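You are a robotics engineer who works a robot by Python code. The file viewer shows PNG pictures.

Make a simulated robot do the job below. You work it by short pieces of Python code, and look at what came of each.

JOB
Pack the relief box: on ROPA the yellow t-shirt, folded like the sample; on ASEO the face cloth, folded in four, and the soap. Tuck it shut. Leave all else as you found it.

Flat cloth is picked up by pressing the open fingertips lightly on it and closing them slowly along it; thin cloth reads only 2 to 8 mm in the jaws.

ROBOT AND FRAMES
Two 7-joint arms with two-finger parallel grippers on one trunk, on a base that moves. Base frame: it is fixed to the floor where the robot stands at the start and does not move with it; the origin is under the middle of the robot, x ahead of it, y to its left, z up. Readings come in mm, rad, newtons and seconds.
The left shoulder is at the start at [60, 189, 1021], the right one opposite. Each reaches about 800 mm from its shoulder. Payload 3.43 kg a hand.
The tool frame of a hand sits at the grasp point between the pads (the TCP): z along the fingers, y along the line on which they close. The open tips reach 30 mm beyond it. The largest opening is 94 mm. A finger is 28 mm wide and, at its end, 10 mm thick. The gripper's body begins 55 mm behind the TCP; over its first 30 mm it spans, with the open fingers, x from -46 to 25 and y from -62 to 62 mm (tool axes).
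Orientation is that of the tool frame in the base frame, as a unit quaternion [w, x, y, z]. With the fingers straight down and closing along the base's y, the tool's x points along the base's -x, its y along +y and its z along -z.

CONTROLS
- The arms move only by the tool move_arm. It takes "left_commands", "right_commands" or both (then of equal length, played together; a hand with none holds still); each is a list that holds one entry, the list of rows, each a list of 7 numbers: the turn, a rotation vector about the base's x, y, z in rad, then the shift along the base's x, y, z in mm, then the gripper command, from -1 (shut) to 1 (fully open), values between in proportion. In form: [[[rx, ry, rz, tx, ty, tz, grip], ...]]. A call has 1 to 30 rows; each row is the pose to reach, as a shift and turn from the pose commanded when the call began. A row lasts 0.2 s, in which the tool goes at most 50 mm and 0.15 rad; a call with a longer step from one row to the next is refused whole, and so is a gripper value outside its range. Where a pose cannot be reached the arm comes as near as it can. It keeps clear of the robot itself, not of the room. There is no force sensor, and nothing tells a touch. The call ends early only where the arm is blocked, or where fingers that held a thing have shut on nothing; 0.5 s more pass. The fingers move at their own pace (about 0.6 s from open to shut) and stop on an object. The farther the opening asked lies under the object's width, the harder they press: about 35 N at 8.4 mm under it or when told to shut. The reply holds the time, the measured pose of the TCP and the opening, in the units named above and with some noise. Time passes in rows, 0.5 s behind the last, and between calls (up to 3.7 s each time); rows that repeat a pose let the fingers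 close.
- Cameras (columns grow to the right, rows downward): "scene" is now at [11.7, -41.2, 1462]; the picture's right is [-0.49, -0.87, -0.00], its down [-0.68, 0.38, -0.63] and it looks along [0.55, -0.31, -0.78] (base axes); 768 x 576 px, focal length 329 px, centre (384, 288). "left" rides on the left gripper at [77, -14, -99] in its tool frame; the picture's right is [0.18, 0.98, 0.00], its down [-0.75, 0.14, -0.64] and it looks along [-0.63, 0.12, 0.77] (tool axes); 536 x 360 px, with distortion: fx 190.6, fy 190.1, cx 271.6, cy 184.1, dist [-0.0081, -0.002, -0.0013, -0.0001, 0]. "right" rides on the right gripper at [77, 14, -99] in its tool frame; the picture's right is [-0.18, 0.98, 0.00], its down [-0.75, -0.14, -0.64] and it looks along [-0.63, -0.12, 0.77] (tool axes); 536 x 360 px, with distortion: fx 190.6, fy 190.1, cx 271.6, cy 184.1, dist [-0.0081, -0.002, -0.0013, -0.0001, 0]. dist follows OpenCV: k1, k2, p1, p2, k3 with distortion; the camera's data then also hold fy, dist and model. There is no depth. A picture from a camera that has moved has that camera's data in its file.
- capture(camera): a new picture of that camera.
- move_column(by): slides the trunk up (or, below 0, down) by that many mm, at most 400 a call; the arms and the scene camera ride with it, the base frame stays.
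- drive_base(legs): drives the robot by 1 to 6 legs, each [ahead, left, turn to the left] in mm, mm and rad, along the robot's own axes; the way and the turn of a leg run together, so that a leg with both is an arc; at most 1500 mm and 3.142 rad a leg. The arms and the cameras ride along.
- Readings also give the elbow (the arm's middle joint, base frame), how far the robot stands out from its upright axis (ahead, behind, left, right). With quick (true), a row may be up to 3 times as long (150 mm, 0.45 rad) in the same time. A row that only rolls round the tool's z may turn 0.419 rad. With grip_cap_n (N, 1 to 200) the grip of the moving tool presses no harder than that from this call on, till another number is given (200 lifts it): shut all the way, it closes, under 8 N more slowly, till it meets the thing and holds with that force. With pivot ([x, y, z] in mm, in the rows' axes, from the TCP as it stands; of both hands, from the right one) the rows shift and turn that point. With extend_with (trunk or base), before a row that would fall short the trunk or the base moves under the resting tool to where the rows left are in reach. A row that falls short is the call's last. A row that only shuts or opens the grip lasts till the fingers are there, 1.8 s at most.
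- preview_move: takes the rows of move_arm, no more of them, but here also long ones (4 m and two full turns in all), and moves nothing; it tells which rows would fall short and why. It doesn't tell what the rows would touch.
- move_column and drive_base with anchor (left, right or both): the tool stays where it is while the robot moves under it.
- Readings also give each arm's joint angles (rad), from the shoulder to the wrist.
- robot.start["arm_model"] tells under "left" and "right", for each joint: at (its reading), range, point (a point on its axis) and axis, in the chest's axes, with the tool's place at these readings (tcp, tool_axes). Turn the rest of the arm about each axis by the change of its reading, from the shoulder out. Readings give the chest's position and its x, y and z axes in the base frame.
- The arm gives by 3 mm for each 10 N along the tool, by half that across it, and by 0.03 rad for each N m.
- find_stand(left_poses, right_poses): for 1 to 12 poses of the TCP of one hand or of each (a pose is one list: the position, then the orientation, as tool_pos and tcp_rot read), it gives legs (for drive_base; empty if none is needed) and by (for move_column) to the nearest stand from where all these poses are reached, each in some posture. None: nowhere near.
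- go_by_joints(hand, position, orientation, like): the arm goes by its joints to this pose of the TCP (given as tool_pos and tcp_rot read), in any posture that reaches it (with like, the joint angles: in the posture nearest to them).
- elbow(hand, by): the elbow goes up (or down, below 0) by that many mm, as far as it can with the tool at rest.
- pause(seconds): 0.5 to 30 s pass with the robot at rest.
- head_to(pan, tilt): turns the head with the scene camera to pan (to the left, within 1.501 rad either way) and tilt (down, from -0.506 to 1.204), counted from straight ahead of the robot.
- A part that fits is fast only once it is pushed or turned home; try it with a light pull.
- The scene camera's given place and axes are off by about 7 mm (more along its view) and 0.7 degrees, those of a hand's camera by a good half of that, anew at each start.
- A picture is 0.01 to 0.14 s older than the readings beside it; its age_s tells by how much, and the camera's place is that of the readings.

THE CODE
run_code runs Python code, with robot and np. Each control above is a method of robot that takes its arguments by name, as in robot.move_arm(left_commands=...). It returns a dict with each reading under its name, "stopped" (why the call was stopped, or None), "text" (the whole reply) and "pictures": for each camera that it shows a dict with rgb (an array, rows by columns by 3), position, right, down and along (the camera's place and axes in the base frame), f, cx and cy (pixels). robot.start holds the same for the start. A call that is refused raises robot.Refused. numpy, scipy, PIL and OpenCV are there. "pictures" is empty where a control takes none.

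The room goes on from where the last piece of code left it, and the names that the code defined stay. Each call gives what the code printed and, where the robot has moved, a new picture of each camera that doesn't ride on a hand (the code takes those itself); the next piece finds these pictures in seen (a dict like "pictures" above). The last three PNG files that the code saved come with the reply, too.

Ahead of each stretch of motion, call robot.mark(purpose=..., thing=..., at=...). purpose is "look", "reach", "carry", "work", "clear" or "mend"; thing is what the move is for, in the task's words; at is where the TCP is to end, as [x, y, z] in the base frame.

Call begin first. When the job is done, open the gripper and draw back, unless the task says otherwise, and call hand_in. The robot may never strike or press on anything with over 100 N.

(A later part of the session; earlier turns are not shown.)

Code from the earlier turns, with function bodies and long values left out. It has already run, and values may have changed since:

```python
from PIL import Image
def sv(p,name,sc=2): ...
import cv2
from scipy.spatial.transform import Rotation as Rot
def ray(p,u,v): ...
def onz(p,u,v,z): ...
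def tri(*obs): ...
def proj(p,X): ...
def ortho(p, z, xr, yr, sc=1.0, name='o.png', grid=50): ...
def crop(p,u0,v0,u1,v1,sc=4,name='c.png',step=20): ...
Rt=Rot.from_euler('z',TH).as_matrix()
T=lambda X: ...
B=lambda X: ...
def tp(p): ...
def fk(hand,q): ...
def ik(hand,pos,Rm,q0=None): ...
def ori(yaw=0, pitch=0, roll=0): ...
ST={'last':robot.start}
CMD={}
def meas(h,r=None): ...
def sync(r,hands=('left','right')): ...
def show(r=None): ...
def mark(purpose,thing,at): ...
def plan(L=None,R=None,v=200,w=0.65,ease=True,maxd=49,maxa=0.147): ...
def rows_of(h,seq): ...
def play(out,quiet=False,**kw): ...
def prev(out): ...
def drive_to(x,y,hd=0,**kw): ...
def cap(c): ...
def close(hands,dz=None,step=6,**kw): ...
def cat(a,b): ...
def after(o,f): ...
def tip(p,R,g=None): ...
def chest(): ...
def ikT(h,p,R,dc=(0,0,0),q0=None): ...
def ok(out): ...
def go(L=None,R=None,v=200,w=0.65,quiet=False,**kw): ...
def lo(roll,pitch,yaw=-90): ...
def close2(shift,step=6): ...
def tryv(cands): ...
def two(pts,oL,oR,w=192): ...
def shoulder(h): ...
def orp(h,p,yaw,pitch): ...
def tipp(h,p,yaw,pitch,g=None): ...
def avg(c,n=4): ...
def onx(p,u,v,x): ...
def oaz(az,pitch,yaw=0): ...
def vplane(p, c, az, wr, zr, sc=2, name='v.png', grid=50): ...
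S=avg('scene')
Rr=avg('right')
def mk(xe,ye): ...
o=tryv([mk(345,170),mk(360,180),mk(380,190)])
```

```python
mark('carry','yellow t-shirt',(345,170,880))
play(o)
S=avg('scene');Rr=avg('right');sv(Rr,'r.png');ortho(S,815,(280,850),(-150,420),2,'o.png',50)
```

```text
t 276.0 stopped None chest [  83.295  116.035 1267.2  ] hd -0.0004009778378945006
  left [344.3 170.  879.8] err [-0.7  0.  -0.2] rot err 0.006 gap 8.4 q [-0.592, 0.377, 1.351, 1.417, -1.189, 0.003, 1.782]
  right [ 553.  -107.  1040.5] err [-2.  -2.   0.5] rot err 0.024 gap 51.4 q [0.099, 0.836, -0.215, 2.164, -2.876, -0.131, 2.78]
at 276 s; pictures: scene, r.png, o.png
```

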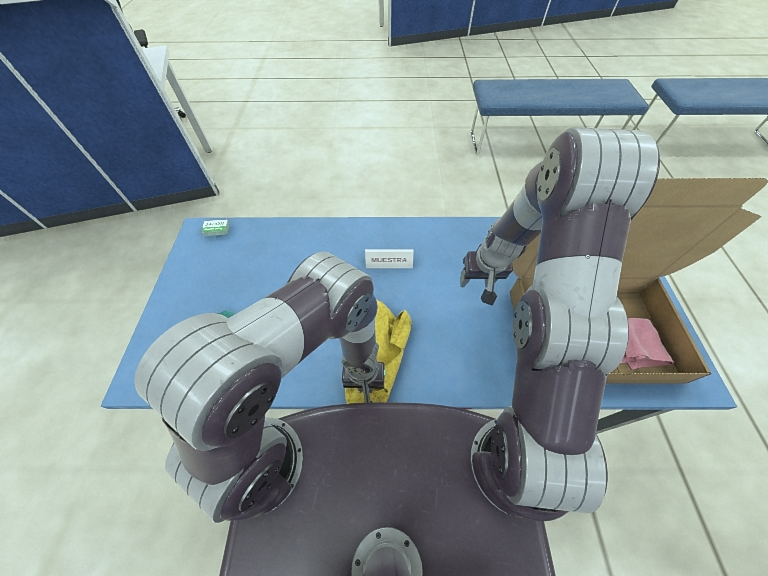

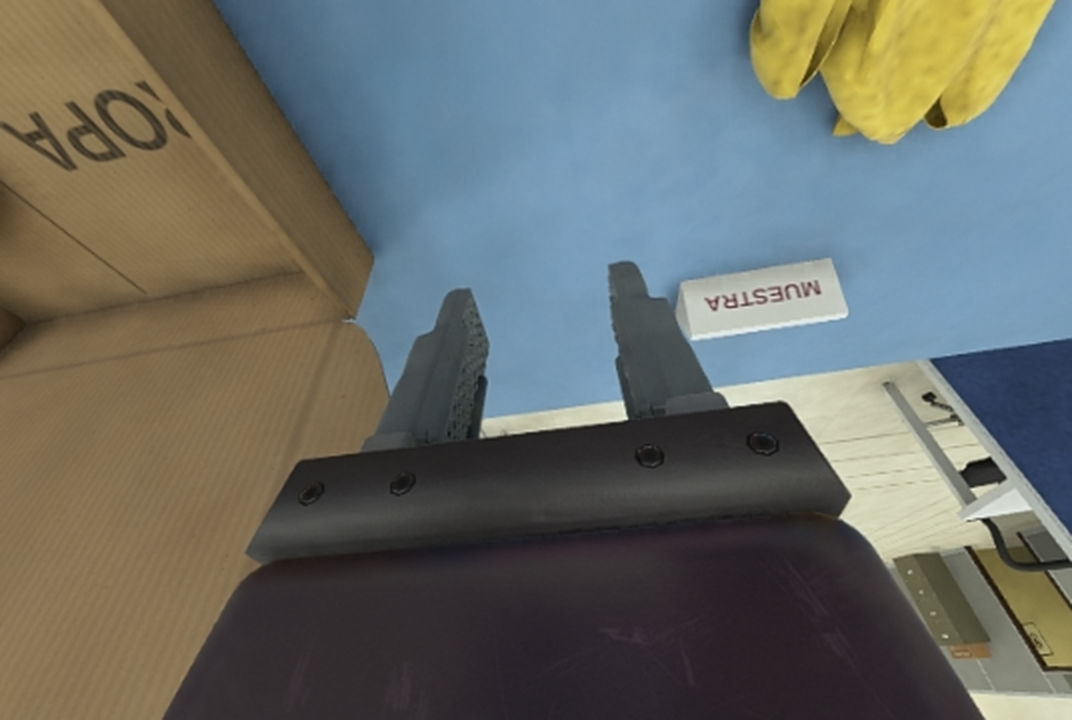

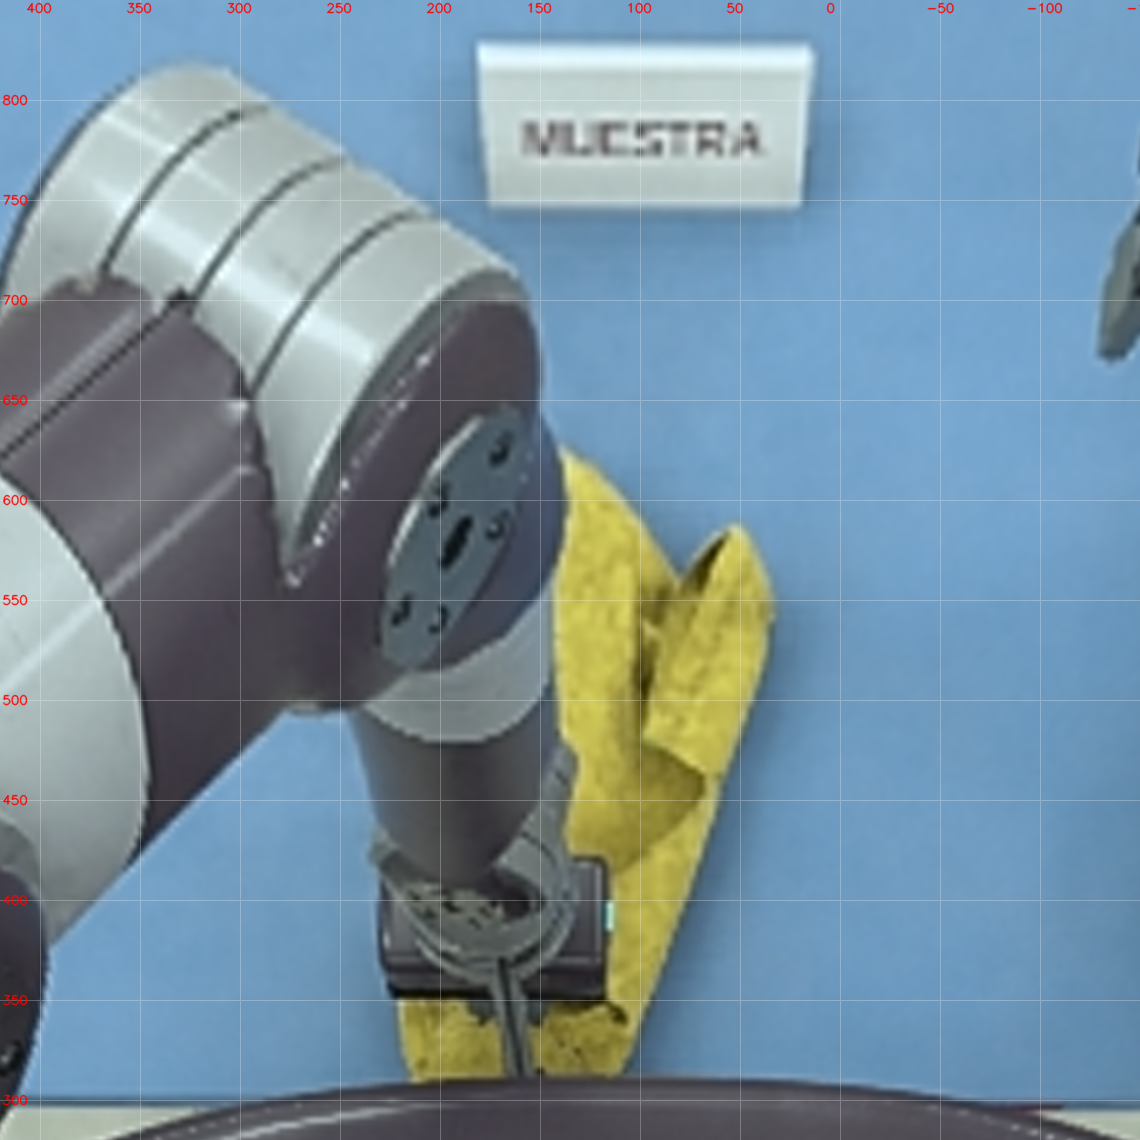

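```python
L=avg('left');sv(L,'l.png');crop(S,330,290,430,420,8,'c.png',10);crop(Rr,360,0,536,90,6,'r.png',10)
```

```text
at 276 s; pictures: l.png, c.png, r.png
```

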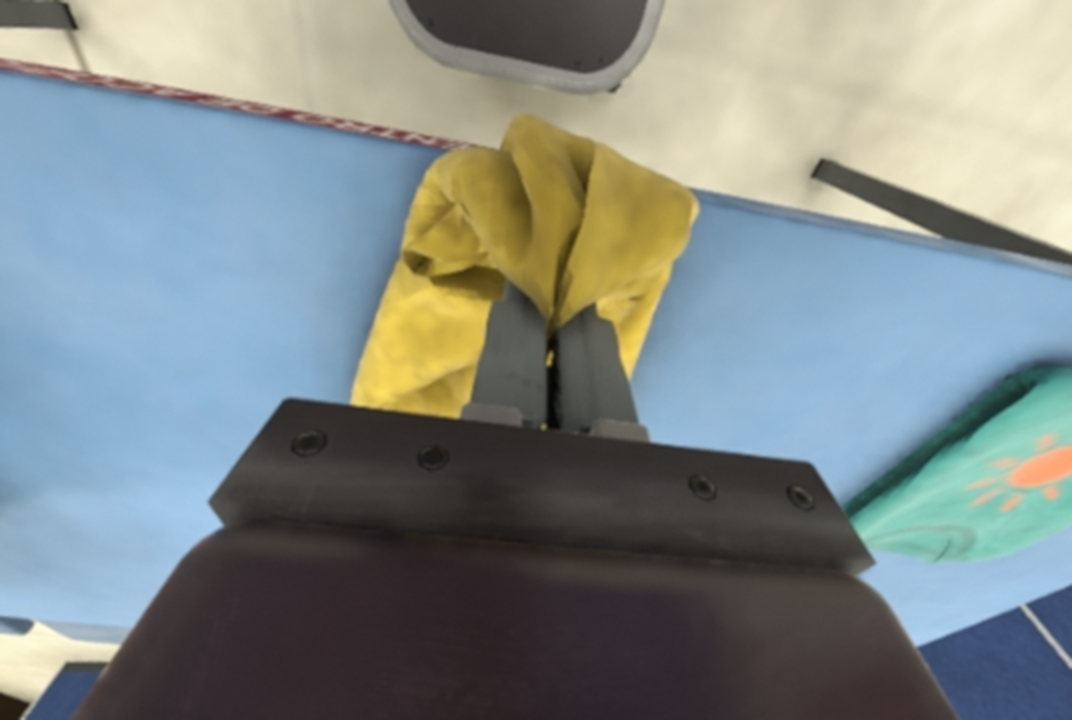

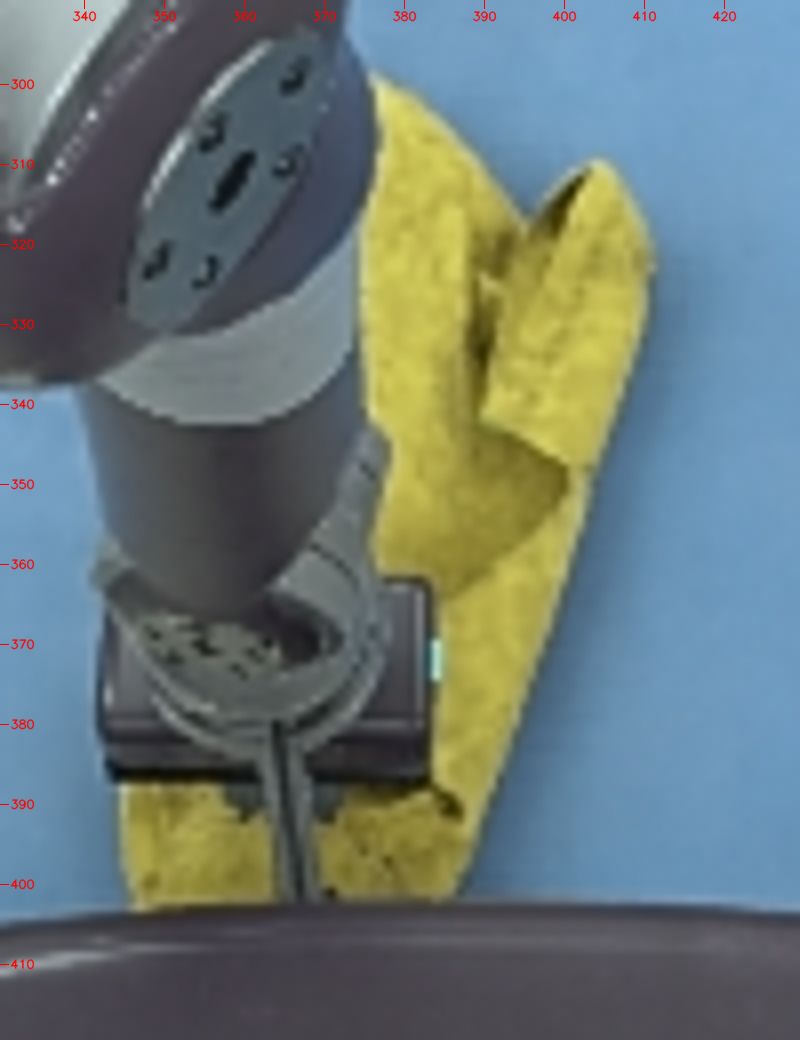

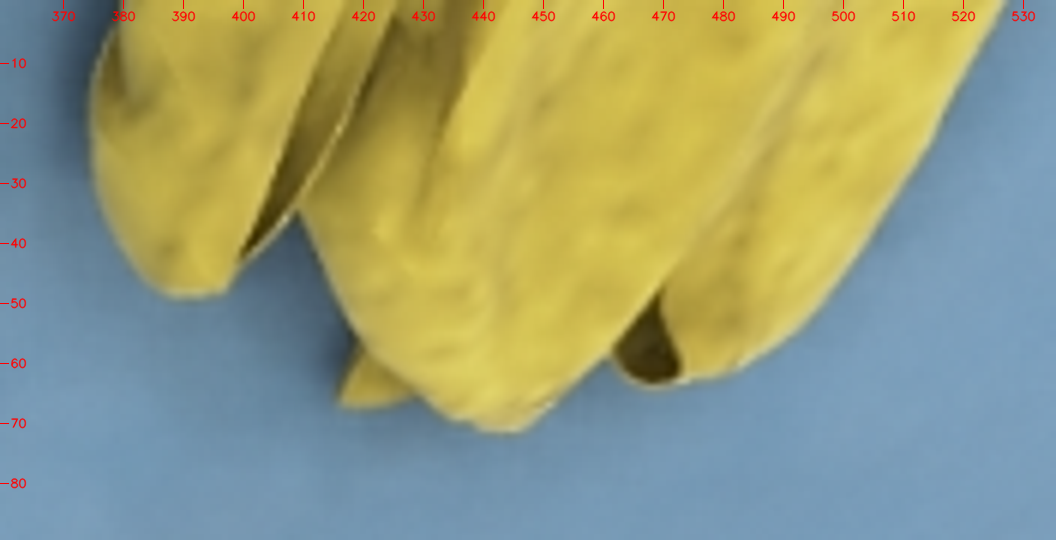

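```python
def quatB(R):
    q=Rot.from_matrix(Rt@R).as_quat();return [float(q[3]),float(q[0]),float(q[1]),float(q[2])]
def byj(h,p,R,like):
    q,ep,er=ikT(h,p,R,q0=np.array(like,float));print('ik',np.round(q,2),ep,er)
    r=robot.go_by_joints(hand=h,position=[float(x) for x in B(p)],orientation=quatB(R),like=[float(x) for x in q])
    ST['last']=r;CMD[h]=[np.array(p,float),R,CMD[h][2]];show(r)
    if r['stopped']: print(r['text'])
    return r
o=tryv([([((355,170,876),None,20),((360,170,885),None,45),((400,200,980),ori(0,-3),50),((540,300,1030),ori(0,-3),50)],None,[40,40,160,200]),
        ([((355,170,876),None,20),((360,170,885),None,45),((400,200,980),ori(0,0),50),((540,300,1030),ori(0,0),50)],None,[40,40,160,200])])
mark('clear','yellow t-shirt',(540,300,1030))
play(o)
mark('reach','yellow t-shirt',(540,-40,1000))
byj('right',(540,-40,1000),ori(0,0),[0,0.96,-0.2,2.2,0,0.15,0])
S=avg('scene');Rr=avg('right');L=avg('left');sv(Rr,'r.png');sv(L,'l.png');ortho(S,815,(280,750),(-100,400),2.2,'o.png',50)
```

```text
0 preview (12 rows): left hand would fall short: row 7, 8, 9, 10, 11, 12 (row 7: the arm can't take that pose from this posture; short by 15.0 mm and 0.0 rad; another posture of the arm reaches the last pose; with extend_with the robot looks for a place from whi
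1 ok
t 280.5 stopped None chest [  83.758  116.753 1268.3  ] hd -0.0004009778378945006
  left [ 539.8  300.1 1030. ] err [-0.2  0.1 -0. ] rot err 0.004 gap 49.4 q [-0.012, 0.63, 0.314, 1.726, 0.003, 0.471, 0.01]
  right [ 553.  -106.6 1041. ] err [-2.  -1.6  1. ] rot err 0.024 gap 51.4 q [0.099, 0.834, -0.211, 2.164, -2.875, -0.127, 2.779]
ik [-0.08  1.01 -0.26  2.02  0.    0.37  0.08] 4.073807912086993e-06 1.6987378621681502e-08
t 283.8 stopped None chest [  84.039  117.101 1266.2  ] hd -0.0004009778378945006
  left [ 540.3  300.2 1030. ] err [ 0.3  0.2 -0. ] rot err 0.003 gap 49.4 q [-0.012, 0.621, 0.323, 1.717, 0.003, 0.478, 0.01]
  right [539.7 -39.8 999.9] err [-0.3  0.2 -0.1] rot err 0.002 gap 51.4 q [-0.082, 0.97, -0.195, 1.991, -0.002, 0.374, 0.082]
at 284 s; pictures: scene, r.png, l.png, o.png
```

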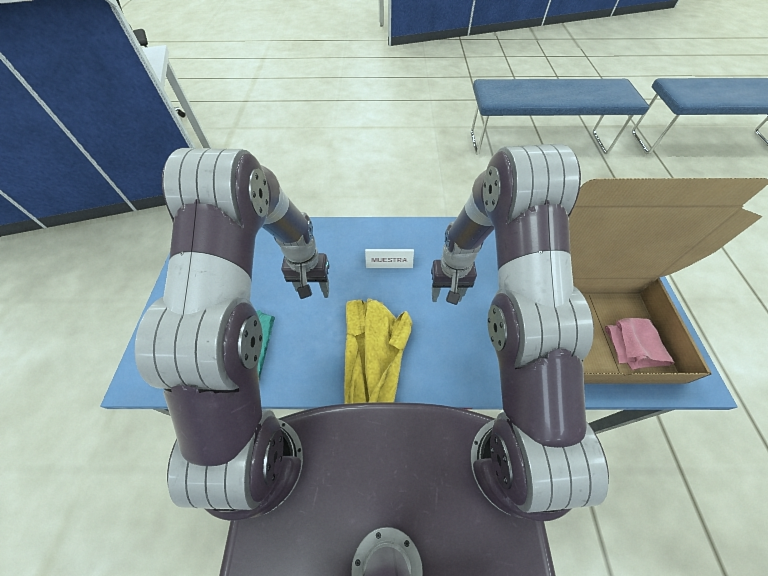

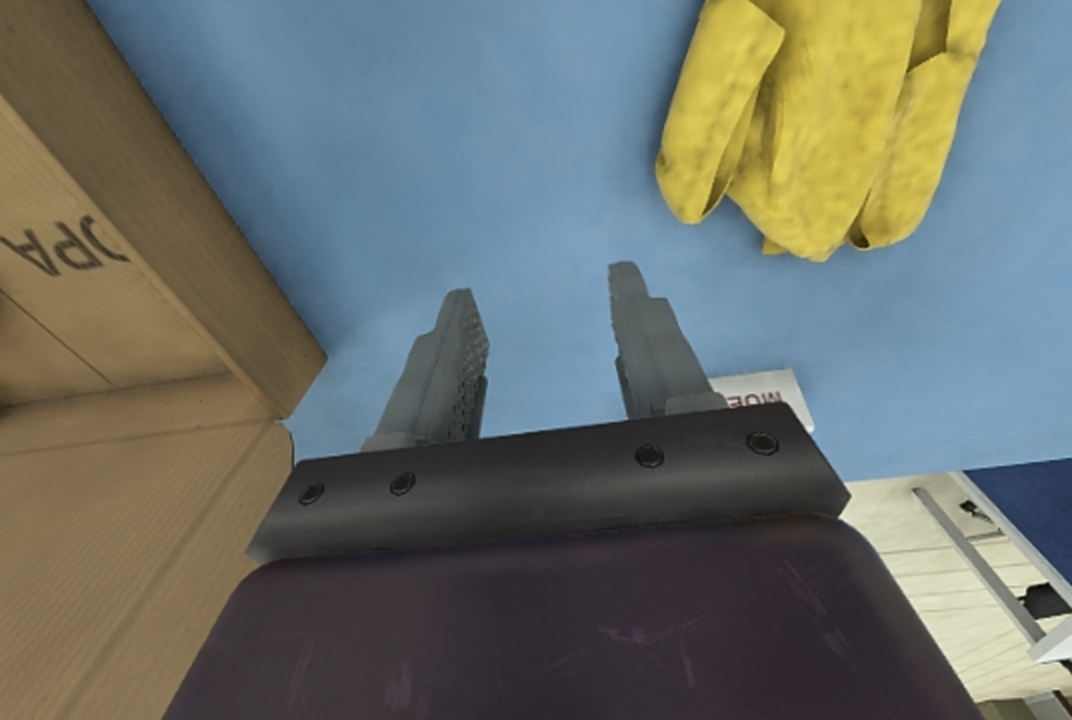

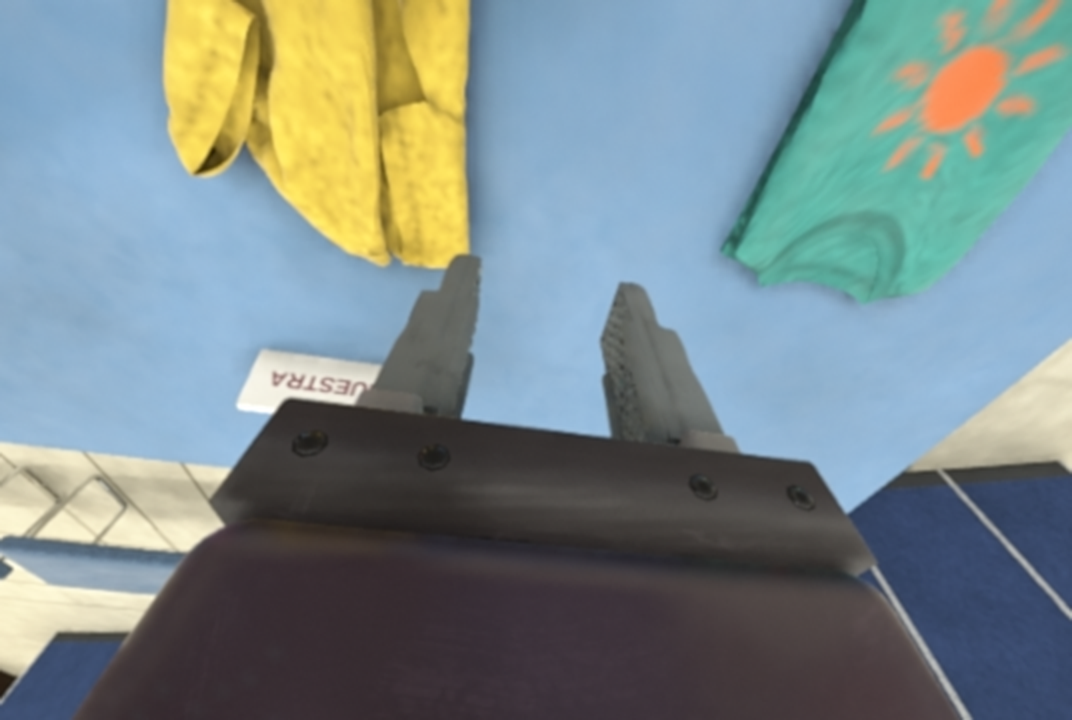

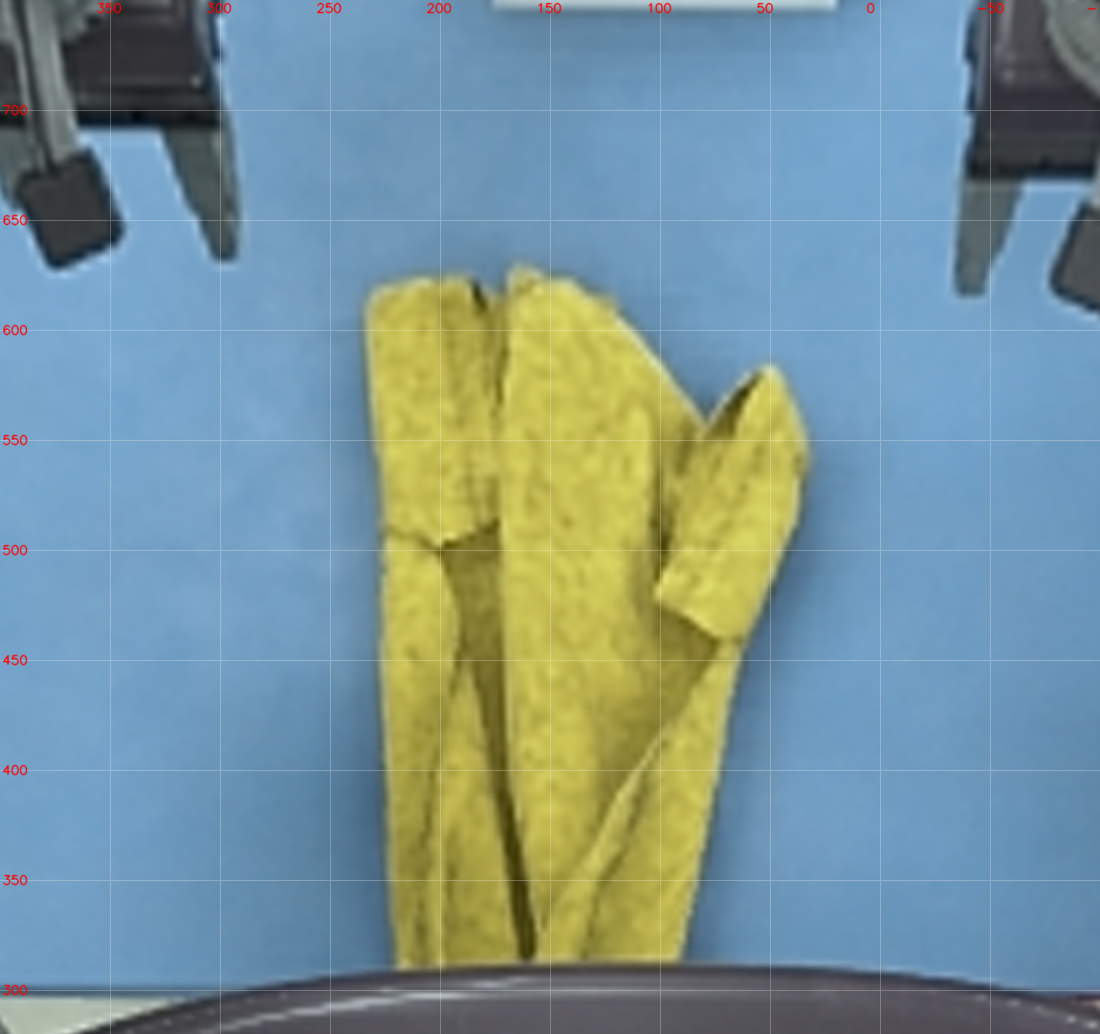

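```python
crop(S,335,290,425,365,11,'c.png',10);crop(Rr,315,0,505,140,6,'r.png',10);crop(L,70,0,250,145,6,'l.png',10)
```

```text
at 284 s; pictures: c.png, r.png, l.png
```

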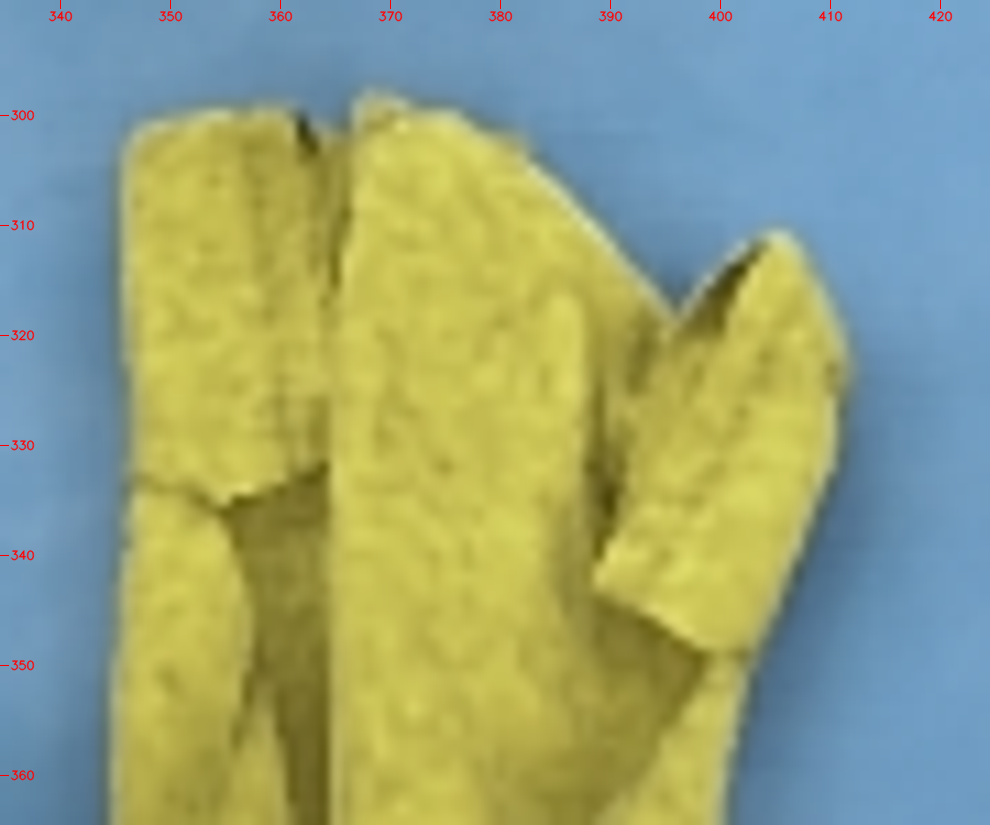

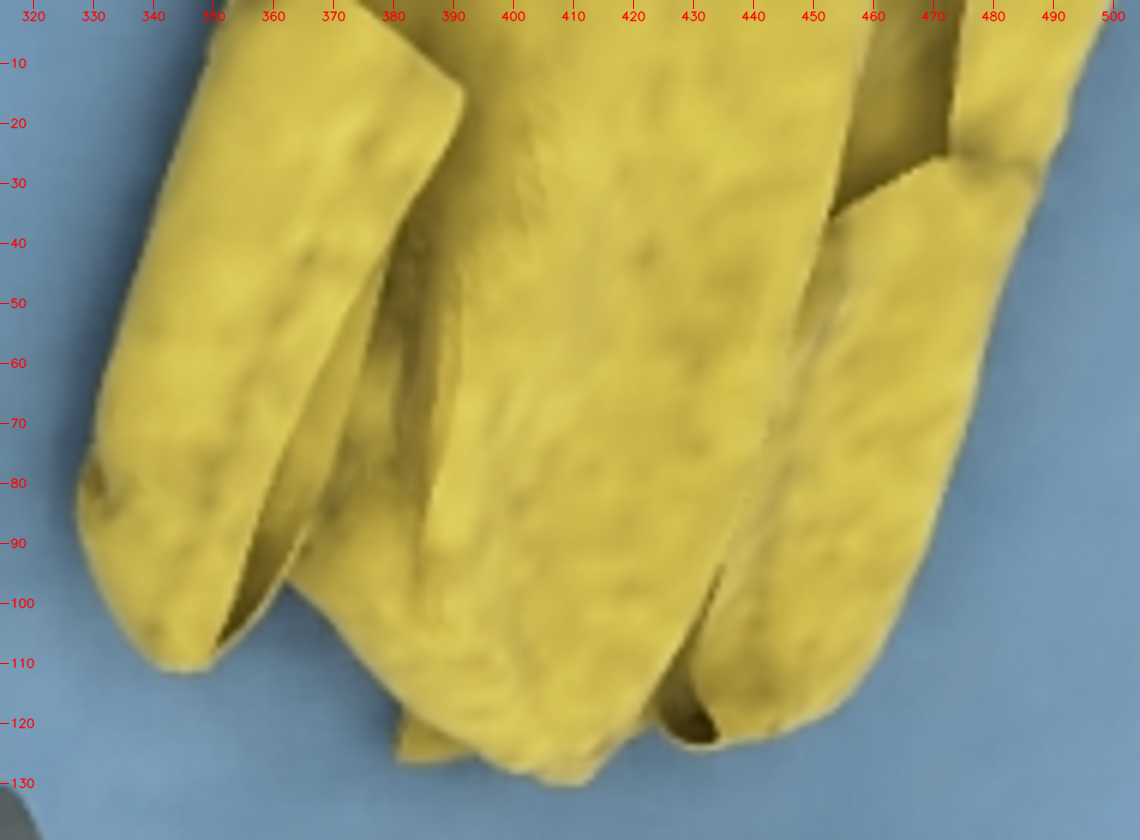

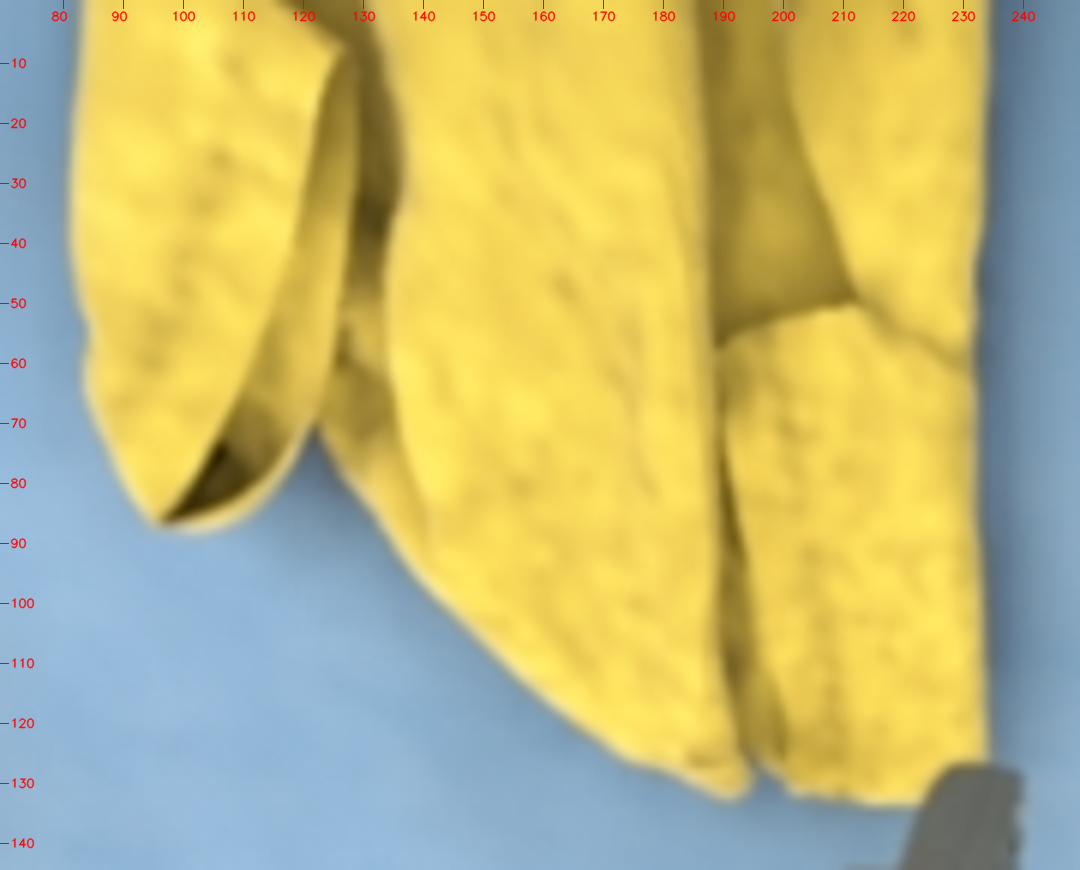

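```python
pts={'Rsl low corner':((388.5,342.5),(391.5,15),(127,7)),
'Rsl top corner':((404.5,311),(350,109),(96.5,86.5)),
'Rsl shoulder?':((411.5,322),(329,80),(84,57)),
'L armpit':((354.5,335.5),(472.5,25.5),(212.5,50)),
'Lsl top':((361.5,300),(434,122),(201,130)),
'neck':((368,298.5),(410,129.5),(191,132)),
'Lfold':((347,302),(456,116),(232,130))}
for k,(s,r,l) in pts.items():
    print(k,np.round(tri((S,*s),(Rr,*r),(L,*l))[0]),np.round(tri((S,*s),(Rr,*r),(L,*l))[1],1),'RL',np.round(tri((Rr,*r),(L,*l))[0]))
```

```text
Rsl low corner [480. 106. 813.] [3.4 2.  1.8] RL [480. 108. 813.]
Rsl top corner [570.  58. 841.] [3.6 3.3 4.2] RL [571.  60. 842.]
Rsl shoulder? [540.  36. 819.] [3.6 7.3 5.2] RL [539.  38. 818.]
L armpit [507. 207. 806.] [4.6 2.1 2.9] RL [507. 210. 806.]
Lsl top [620. 190. 821.] [5.5 2.8 4.7] RL [621. 193. 821.]
neck [635. 169. 806.] [3.8 2.2 3.9] RL [636. 171. 806.]
Lfold [625. 238. 800.] [5.9 2.3 4.3] RL [626. 242. 798.]
at 284 s; pictures: none, as the robot has not moved
```

```python
RL=ori(0,0,-8);RR=ori(0,0,8)
o=tryv([([tip((608,216,880),RL,52)],[tip((560,54,885),RR,56)],170)])
mark('reach','yellow t-shirt sleeves',(608,216,845))
play(o)
Rr=avg('right');L=avg('left');crop(Rr,150,0,400,220,4,'r.png',20);crop(L,150,0,400,220,4,'l.png',20)
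```

```text
0 ok
t 286.0 stopped None chest [  84.451  117.113 1266.2  ] hd -0.0004009778378945006
  left [607.9 220.1 910.1] err [-0.1 -0.1  0.4] rot err 0.012 gap 52.3 q [-0.124, 1.114, 0.267, 1.243, 0.267, 0.522, -0.11]
  right [560.1  49.3 914.8] err [ 0.1 -0.6  0.1] rot err 0.004 gap 55.7 q [-0.22, 1.23, -0.154, 1.733, 0.436, 0.328, -0.192]
at 286 s; pictures: scene, r.png, l.png
```

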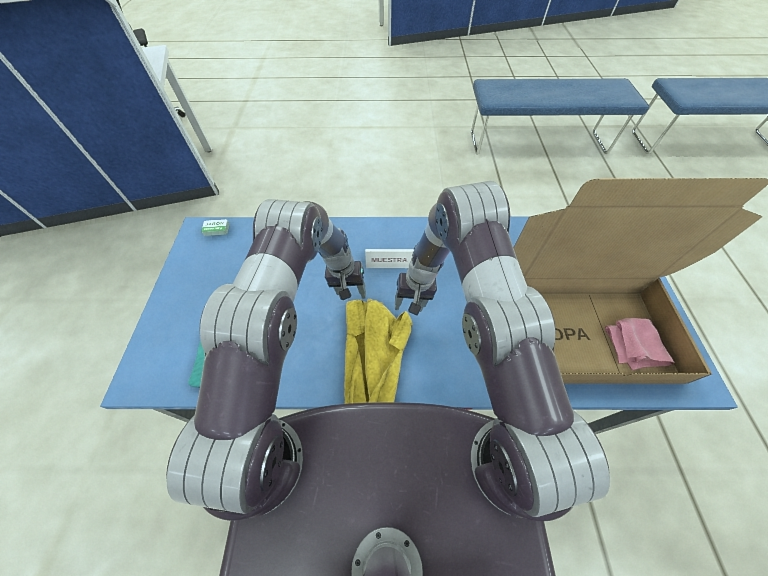

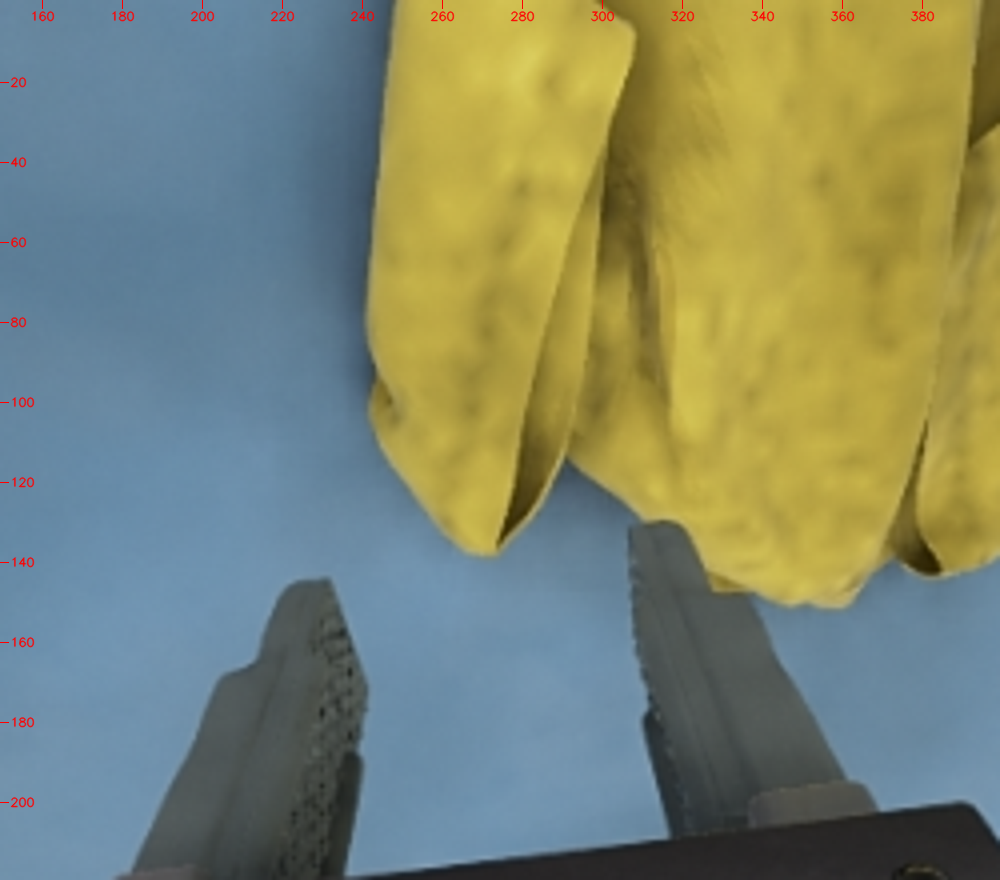

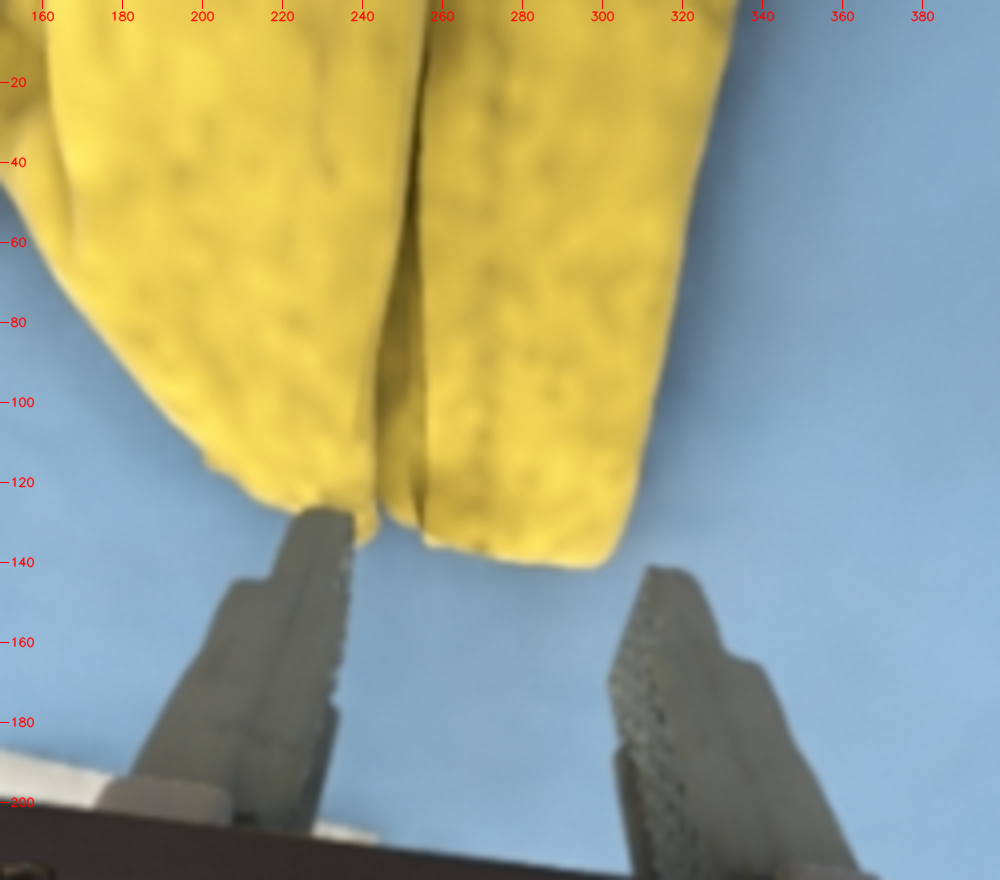

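```python
print('R top',np.round(onz(Rr,274,136,841)),'lip',np.round(onz(Rr,292,110,820)),np.round(onz(Rr,280,100,838)),'sh',np.round(onz(Rr,243,102,818)))
print('L top',np.round(onz(L,256,135,822)),'lowlip',np.round(onz(L,246,127,810)),'ridge',np.round(onz(L,244,110,815)),'fold',np.round(onz(L,305,135,815)))
print(np.round(tri((L,256,135),(Rr,384.5,142))[0]),np.round(tri((Rr,274,136),(S,404.5,311))[0]))
print(np.round(tri((L,241,135),(Rr,362,150))[0]))
```

```text
R top [568.  60. 841.] lip [555.  84. 820.] [537.  71. 838.] sh [536.  38. 818.]
L top [626. 195. 822.] lowlip [625. 181. 810.] ridge [605. 178. 815.] fold [617. 246. 815.]
[625. 195. 819.] [552.  57. 872.]
[637. 175. 804.]
at 286 s; pictures: none, as the robot has not moved
```

```python
RL=ori(0,0,0);RR=ori(0,0,2)
o=plan([tip((614,217,835),RL,52),tip((614,217,812),RL,52)],[tip((558,60,845),RR,56),tip((558,60,820),RR,56)],[110,70])
o=after(o,lambda:close2({'left':(0,-3,0),'right':(0,0,0)}))
ok(o);play(o)
Rr=avg('right');L=avg('left');crop(Rr,150,0,400,220,4,'r.png',20);crop(L,150,0,400,220,4,'l.png',20)
```

```text
t 295.7 stopped None chest [  84.57  117.19 1266.2 ] hd -0.0004009778378945006
  left [614.5 214.2 842.6] err [0.5 0.2 0.6] rot err 0.008 gap 5.0 q [-0.19, 1.361, 0.211, 1.04, -0.002, 0.536, 0.194]
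  right [558.3  58.8 850.3] err [ 0.3 -0.2  0.3] rot err 0.005 gap 3.1 q [-0.291, 1.41, -0.134, 1.566, 0.112, 0.288, 0.187]
at 296 s; pictures: scene, r.png, l.png
```

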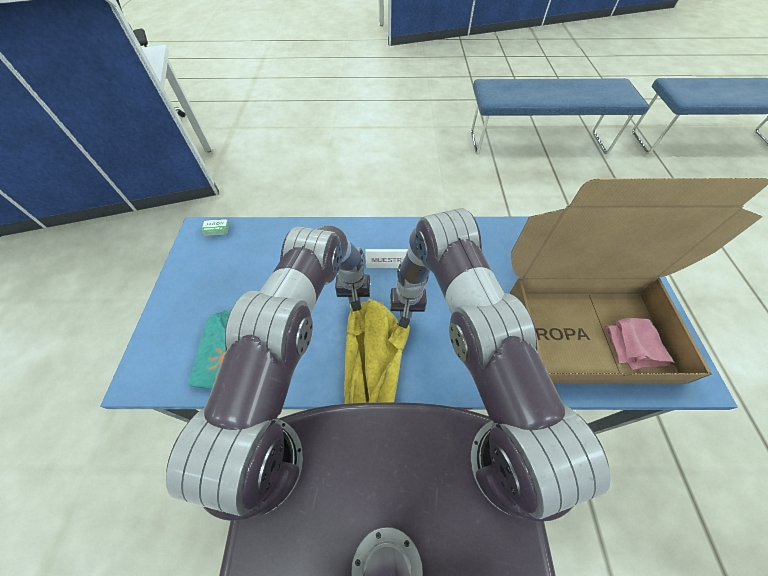

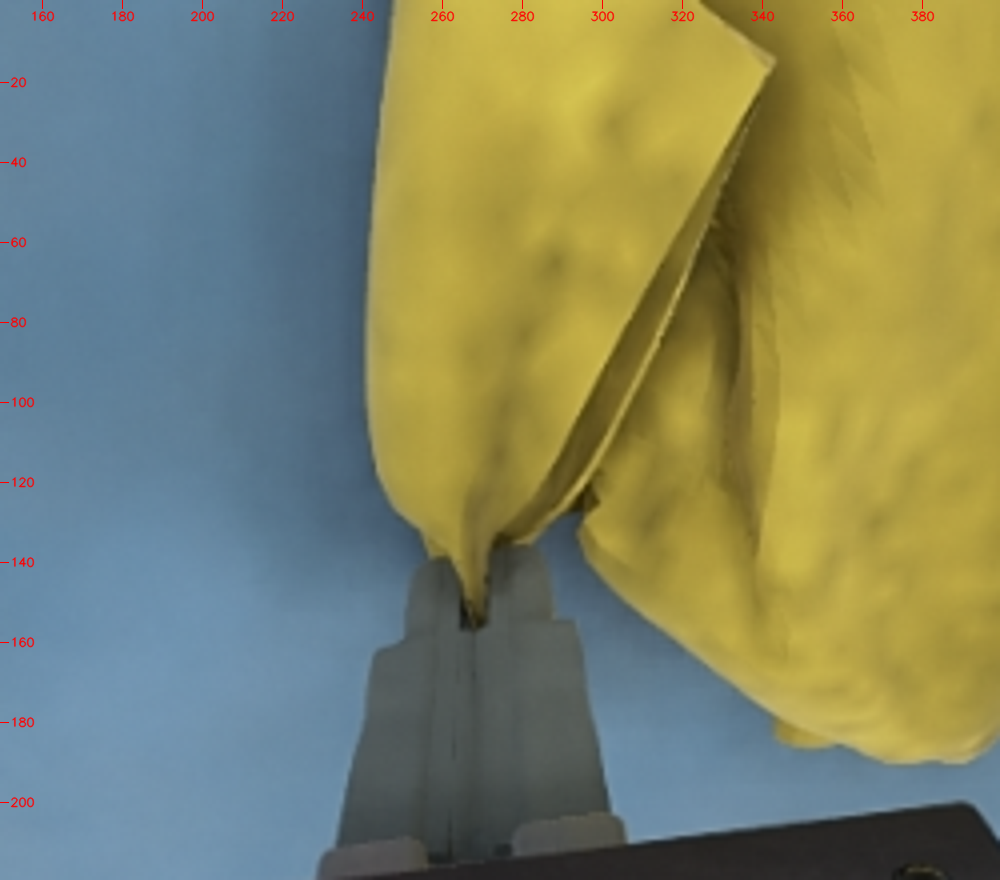

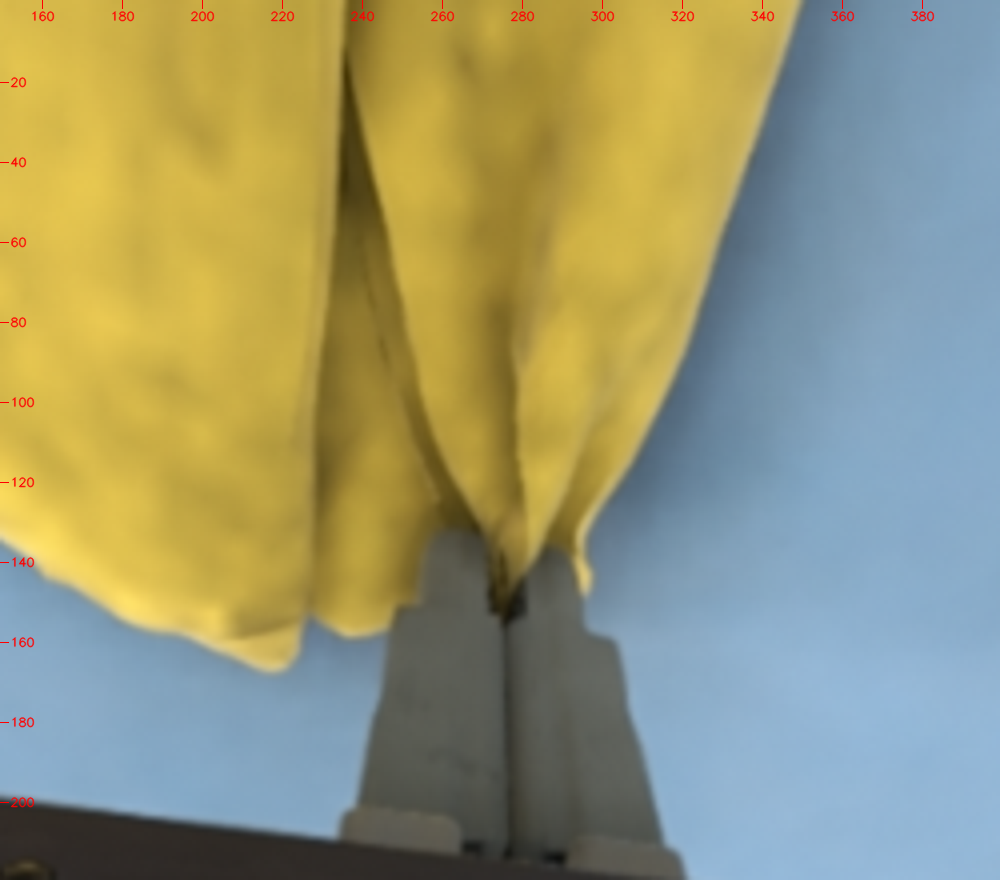

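```python
o=tryv([([tip((622,235,855),ori(0,3),0),tip((645,295,865),ori(0,8),0)],[tip((585,30,860),ori(0,2),0),tip((640,-45,865),ori(0,8),0)],120)])
mark('work','yellow t-shirt',(641,295,895))
play(o)
S=avg('scene');Rr=avg('right');L=avg('left');sv(Rr,'r.png');sv(L,'l.png');ortho(S,815,(280,780),(-150,400),2,'o.png',50)
```

```text
0 ok
t 297.7 stopped None chest [  84.591  117.288 1266.3  ] hd -0.0004009778378945006
  left [641.1 294.5 894.1] err [ 0.3 -0.5 -0.6] rot err 0.008 gap 5.0 q [-0.024, 1.155, 0.276, 1.201, -0.021, 0.374, 0.044]
  right [635.9 -45.2 895.1] err [ 0.1 -0.2  0.4] rot err 0.002 gap 3.1 q [-0.059, 1.349, -0.159, 1.501, -0.033, 0.307, 0.089]
at 298 s; pictures: scene, r.png, l.png, o.png
```

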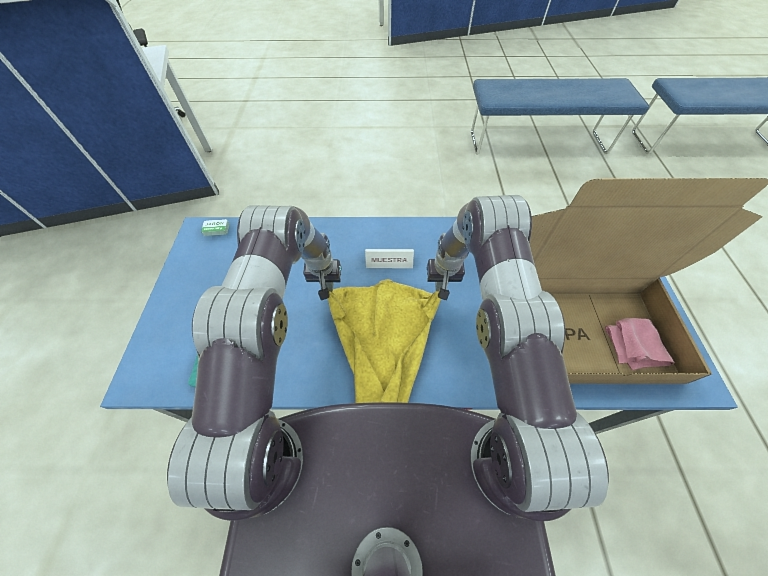

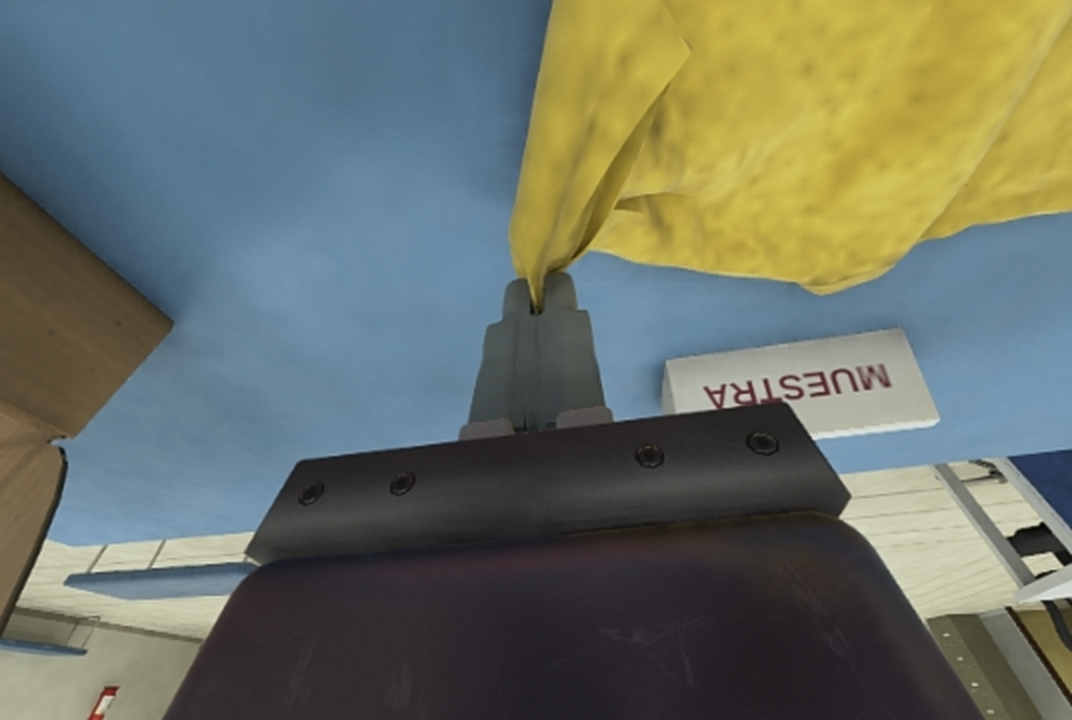

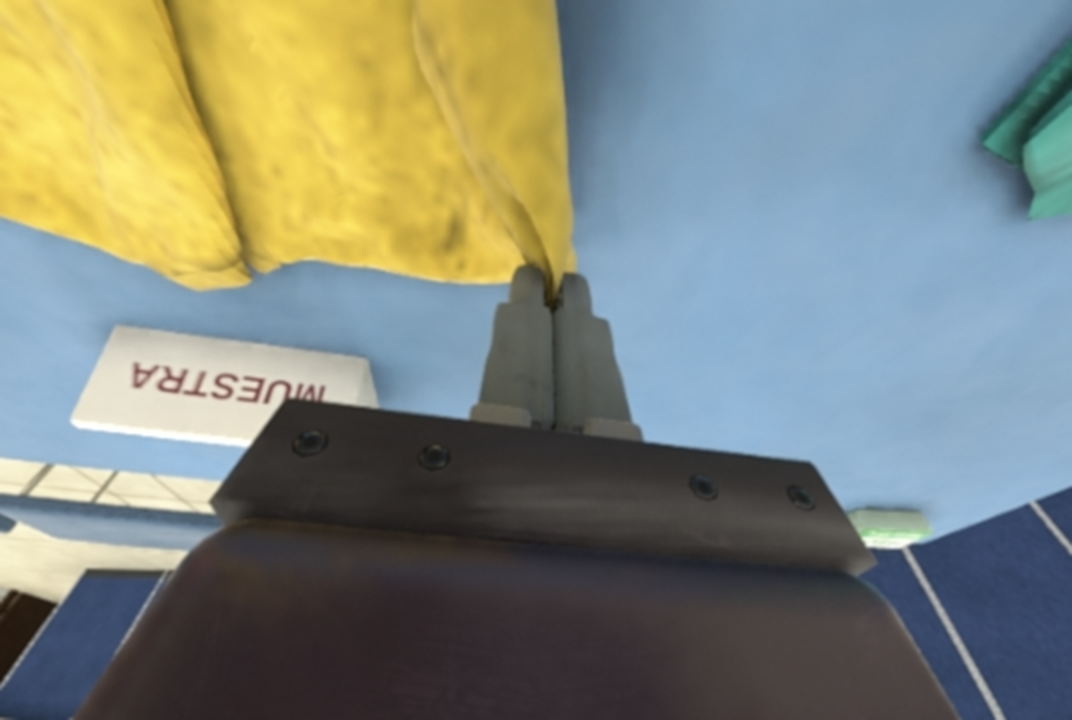

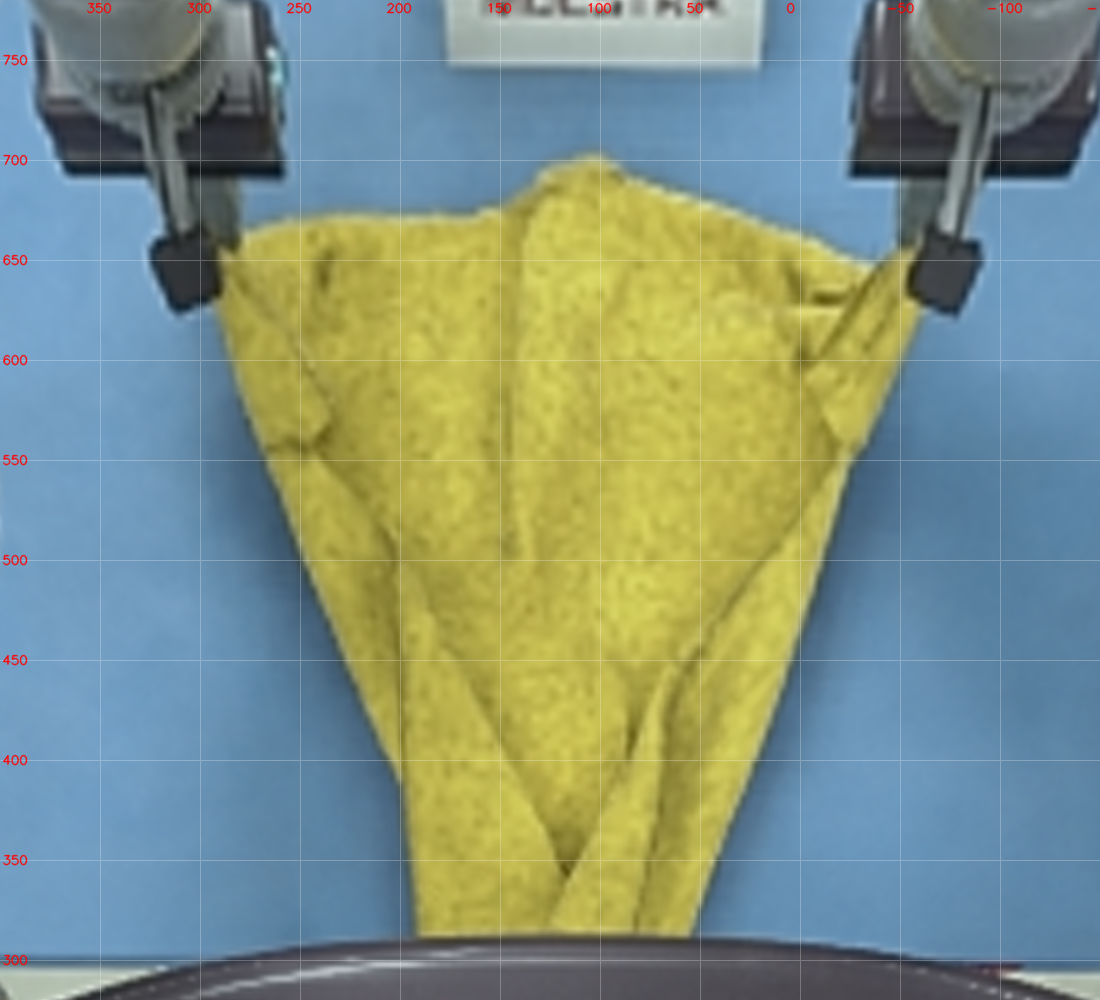

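```python
o=tryv([([tip((650,335,860),ori(0,8,10),0)],[tip((648,-80,860),ori(0,8,-10),0)],70)])
play(o)
S=avg('scene');Rr=avg('right');L=avg('left');sv(Rr,'r.png');sv(L,'l.png');ortho(S,815,(280,780),(-150,400),2,'o.png',50)
```

```text
0 ok
t 300.1 stopped None chest [  84.668  117.169 1266.3  ] hd -0.0004009778378945006
  left [645.5 329.7 889.5] err [-0.3 -0.1  0.2] rot err 0.008 gap 5.0 q [-0.023, 1.178, 0.298, 1.138, -0.431, 0.429, 0.398]
  right [643.6 -74.8 888.9] err [-0.2  0.1 -0.4] rot err 0.003 gap 3.1 q [-0.07, 1.389, -0.155, 1.429, -0.496, 0.393, 0.508]
at 300 s; pictures: scene, r.png, l.png, o.png
```

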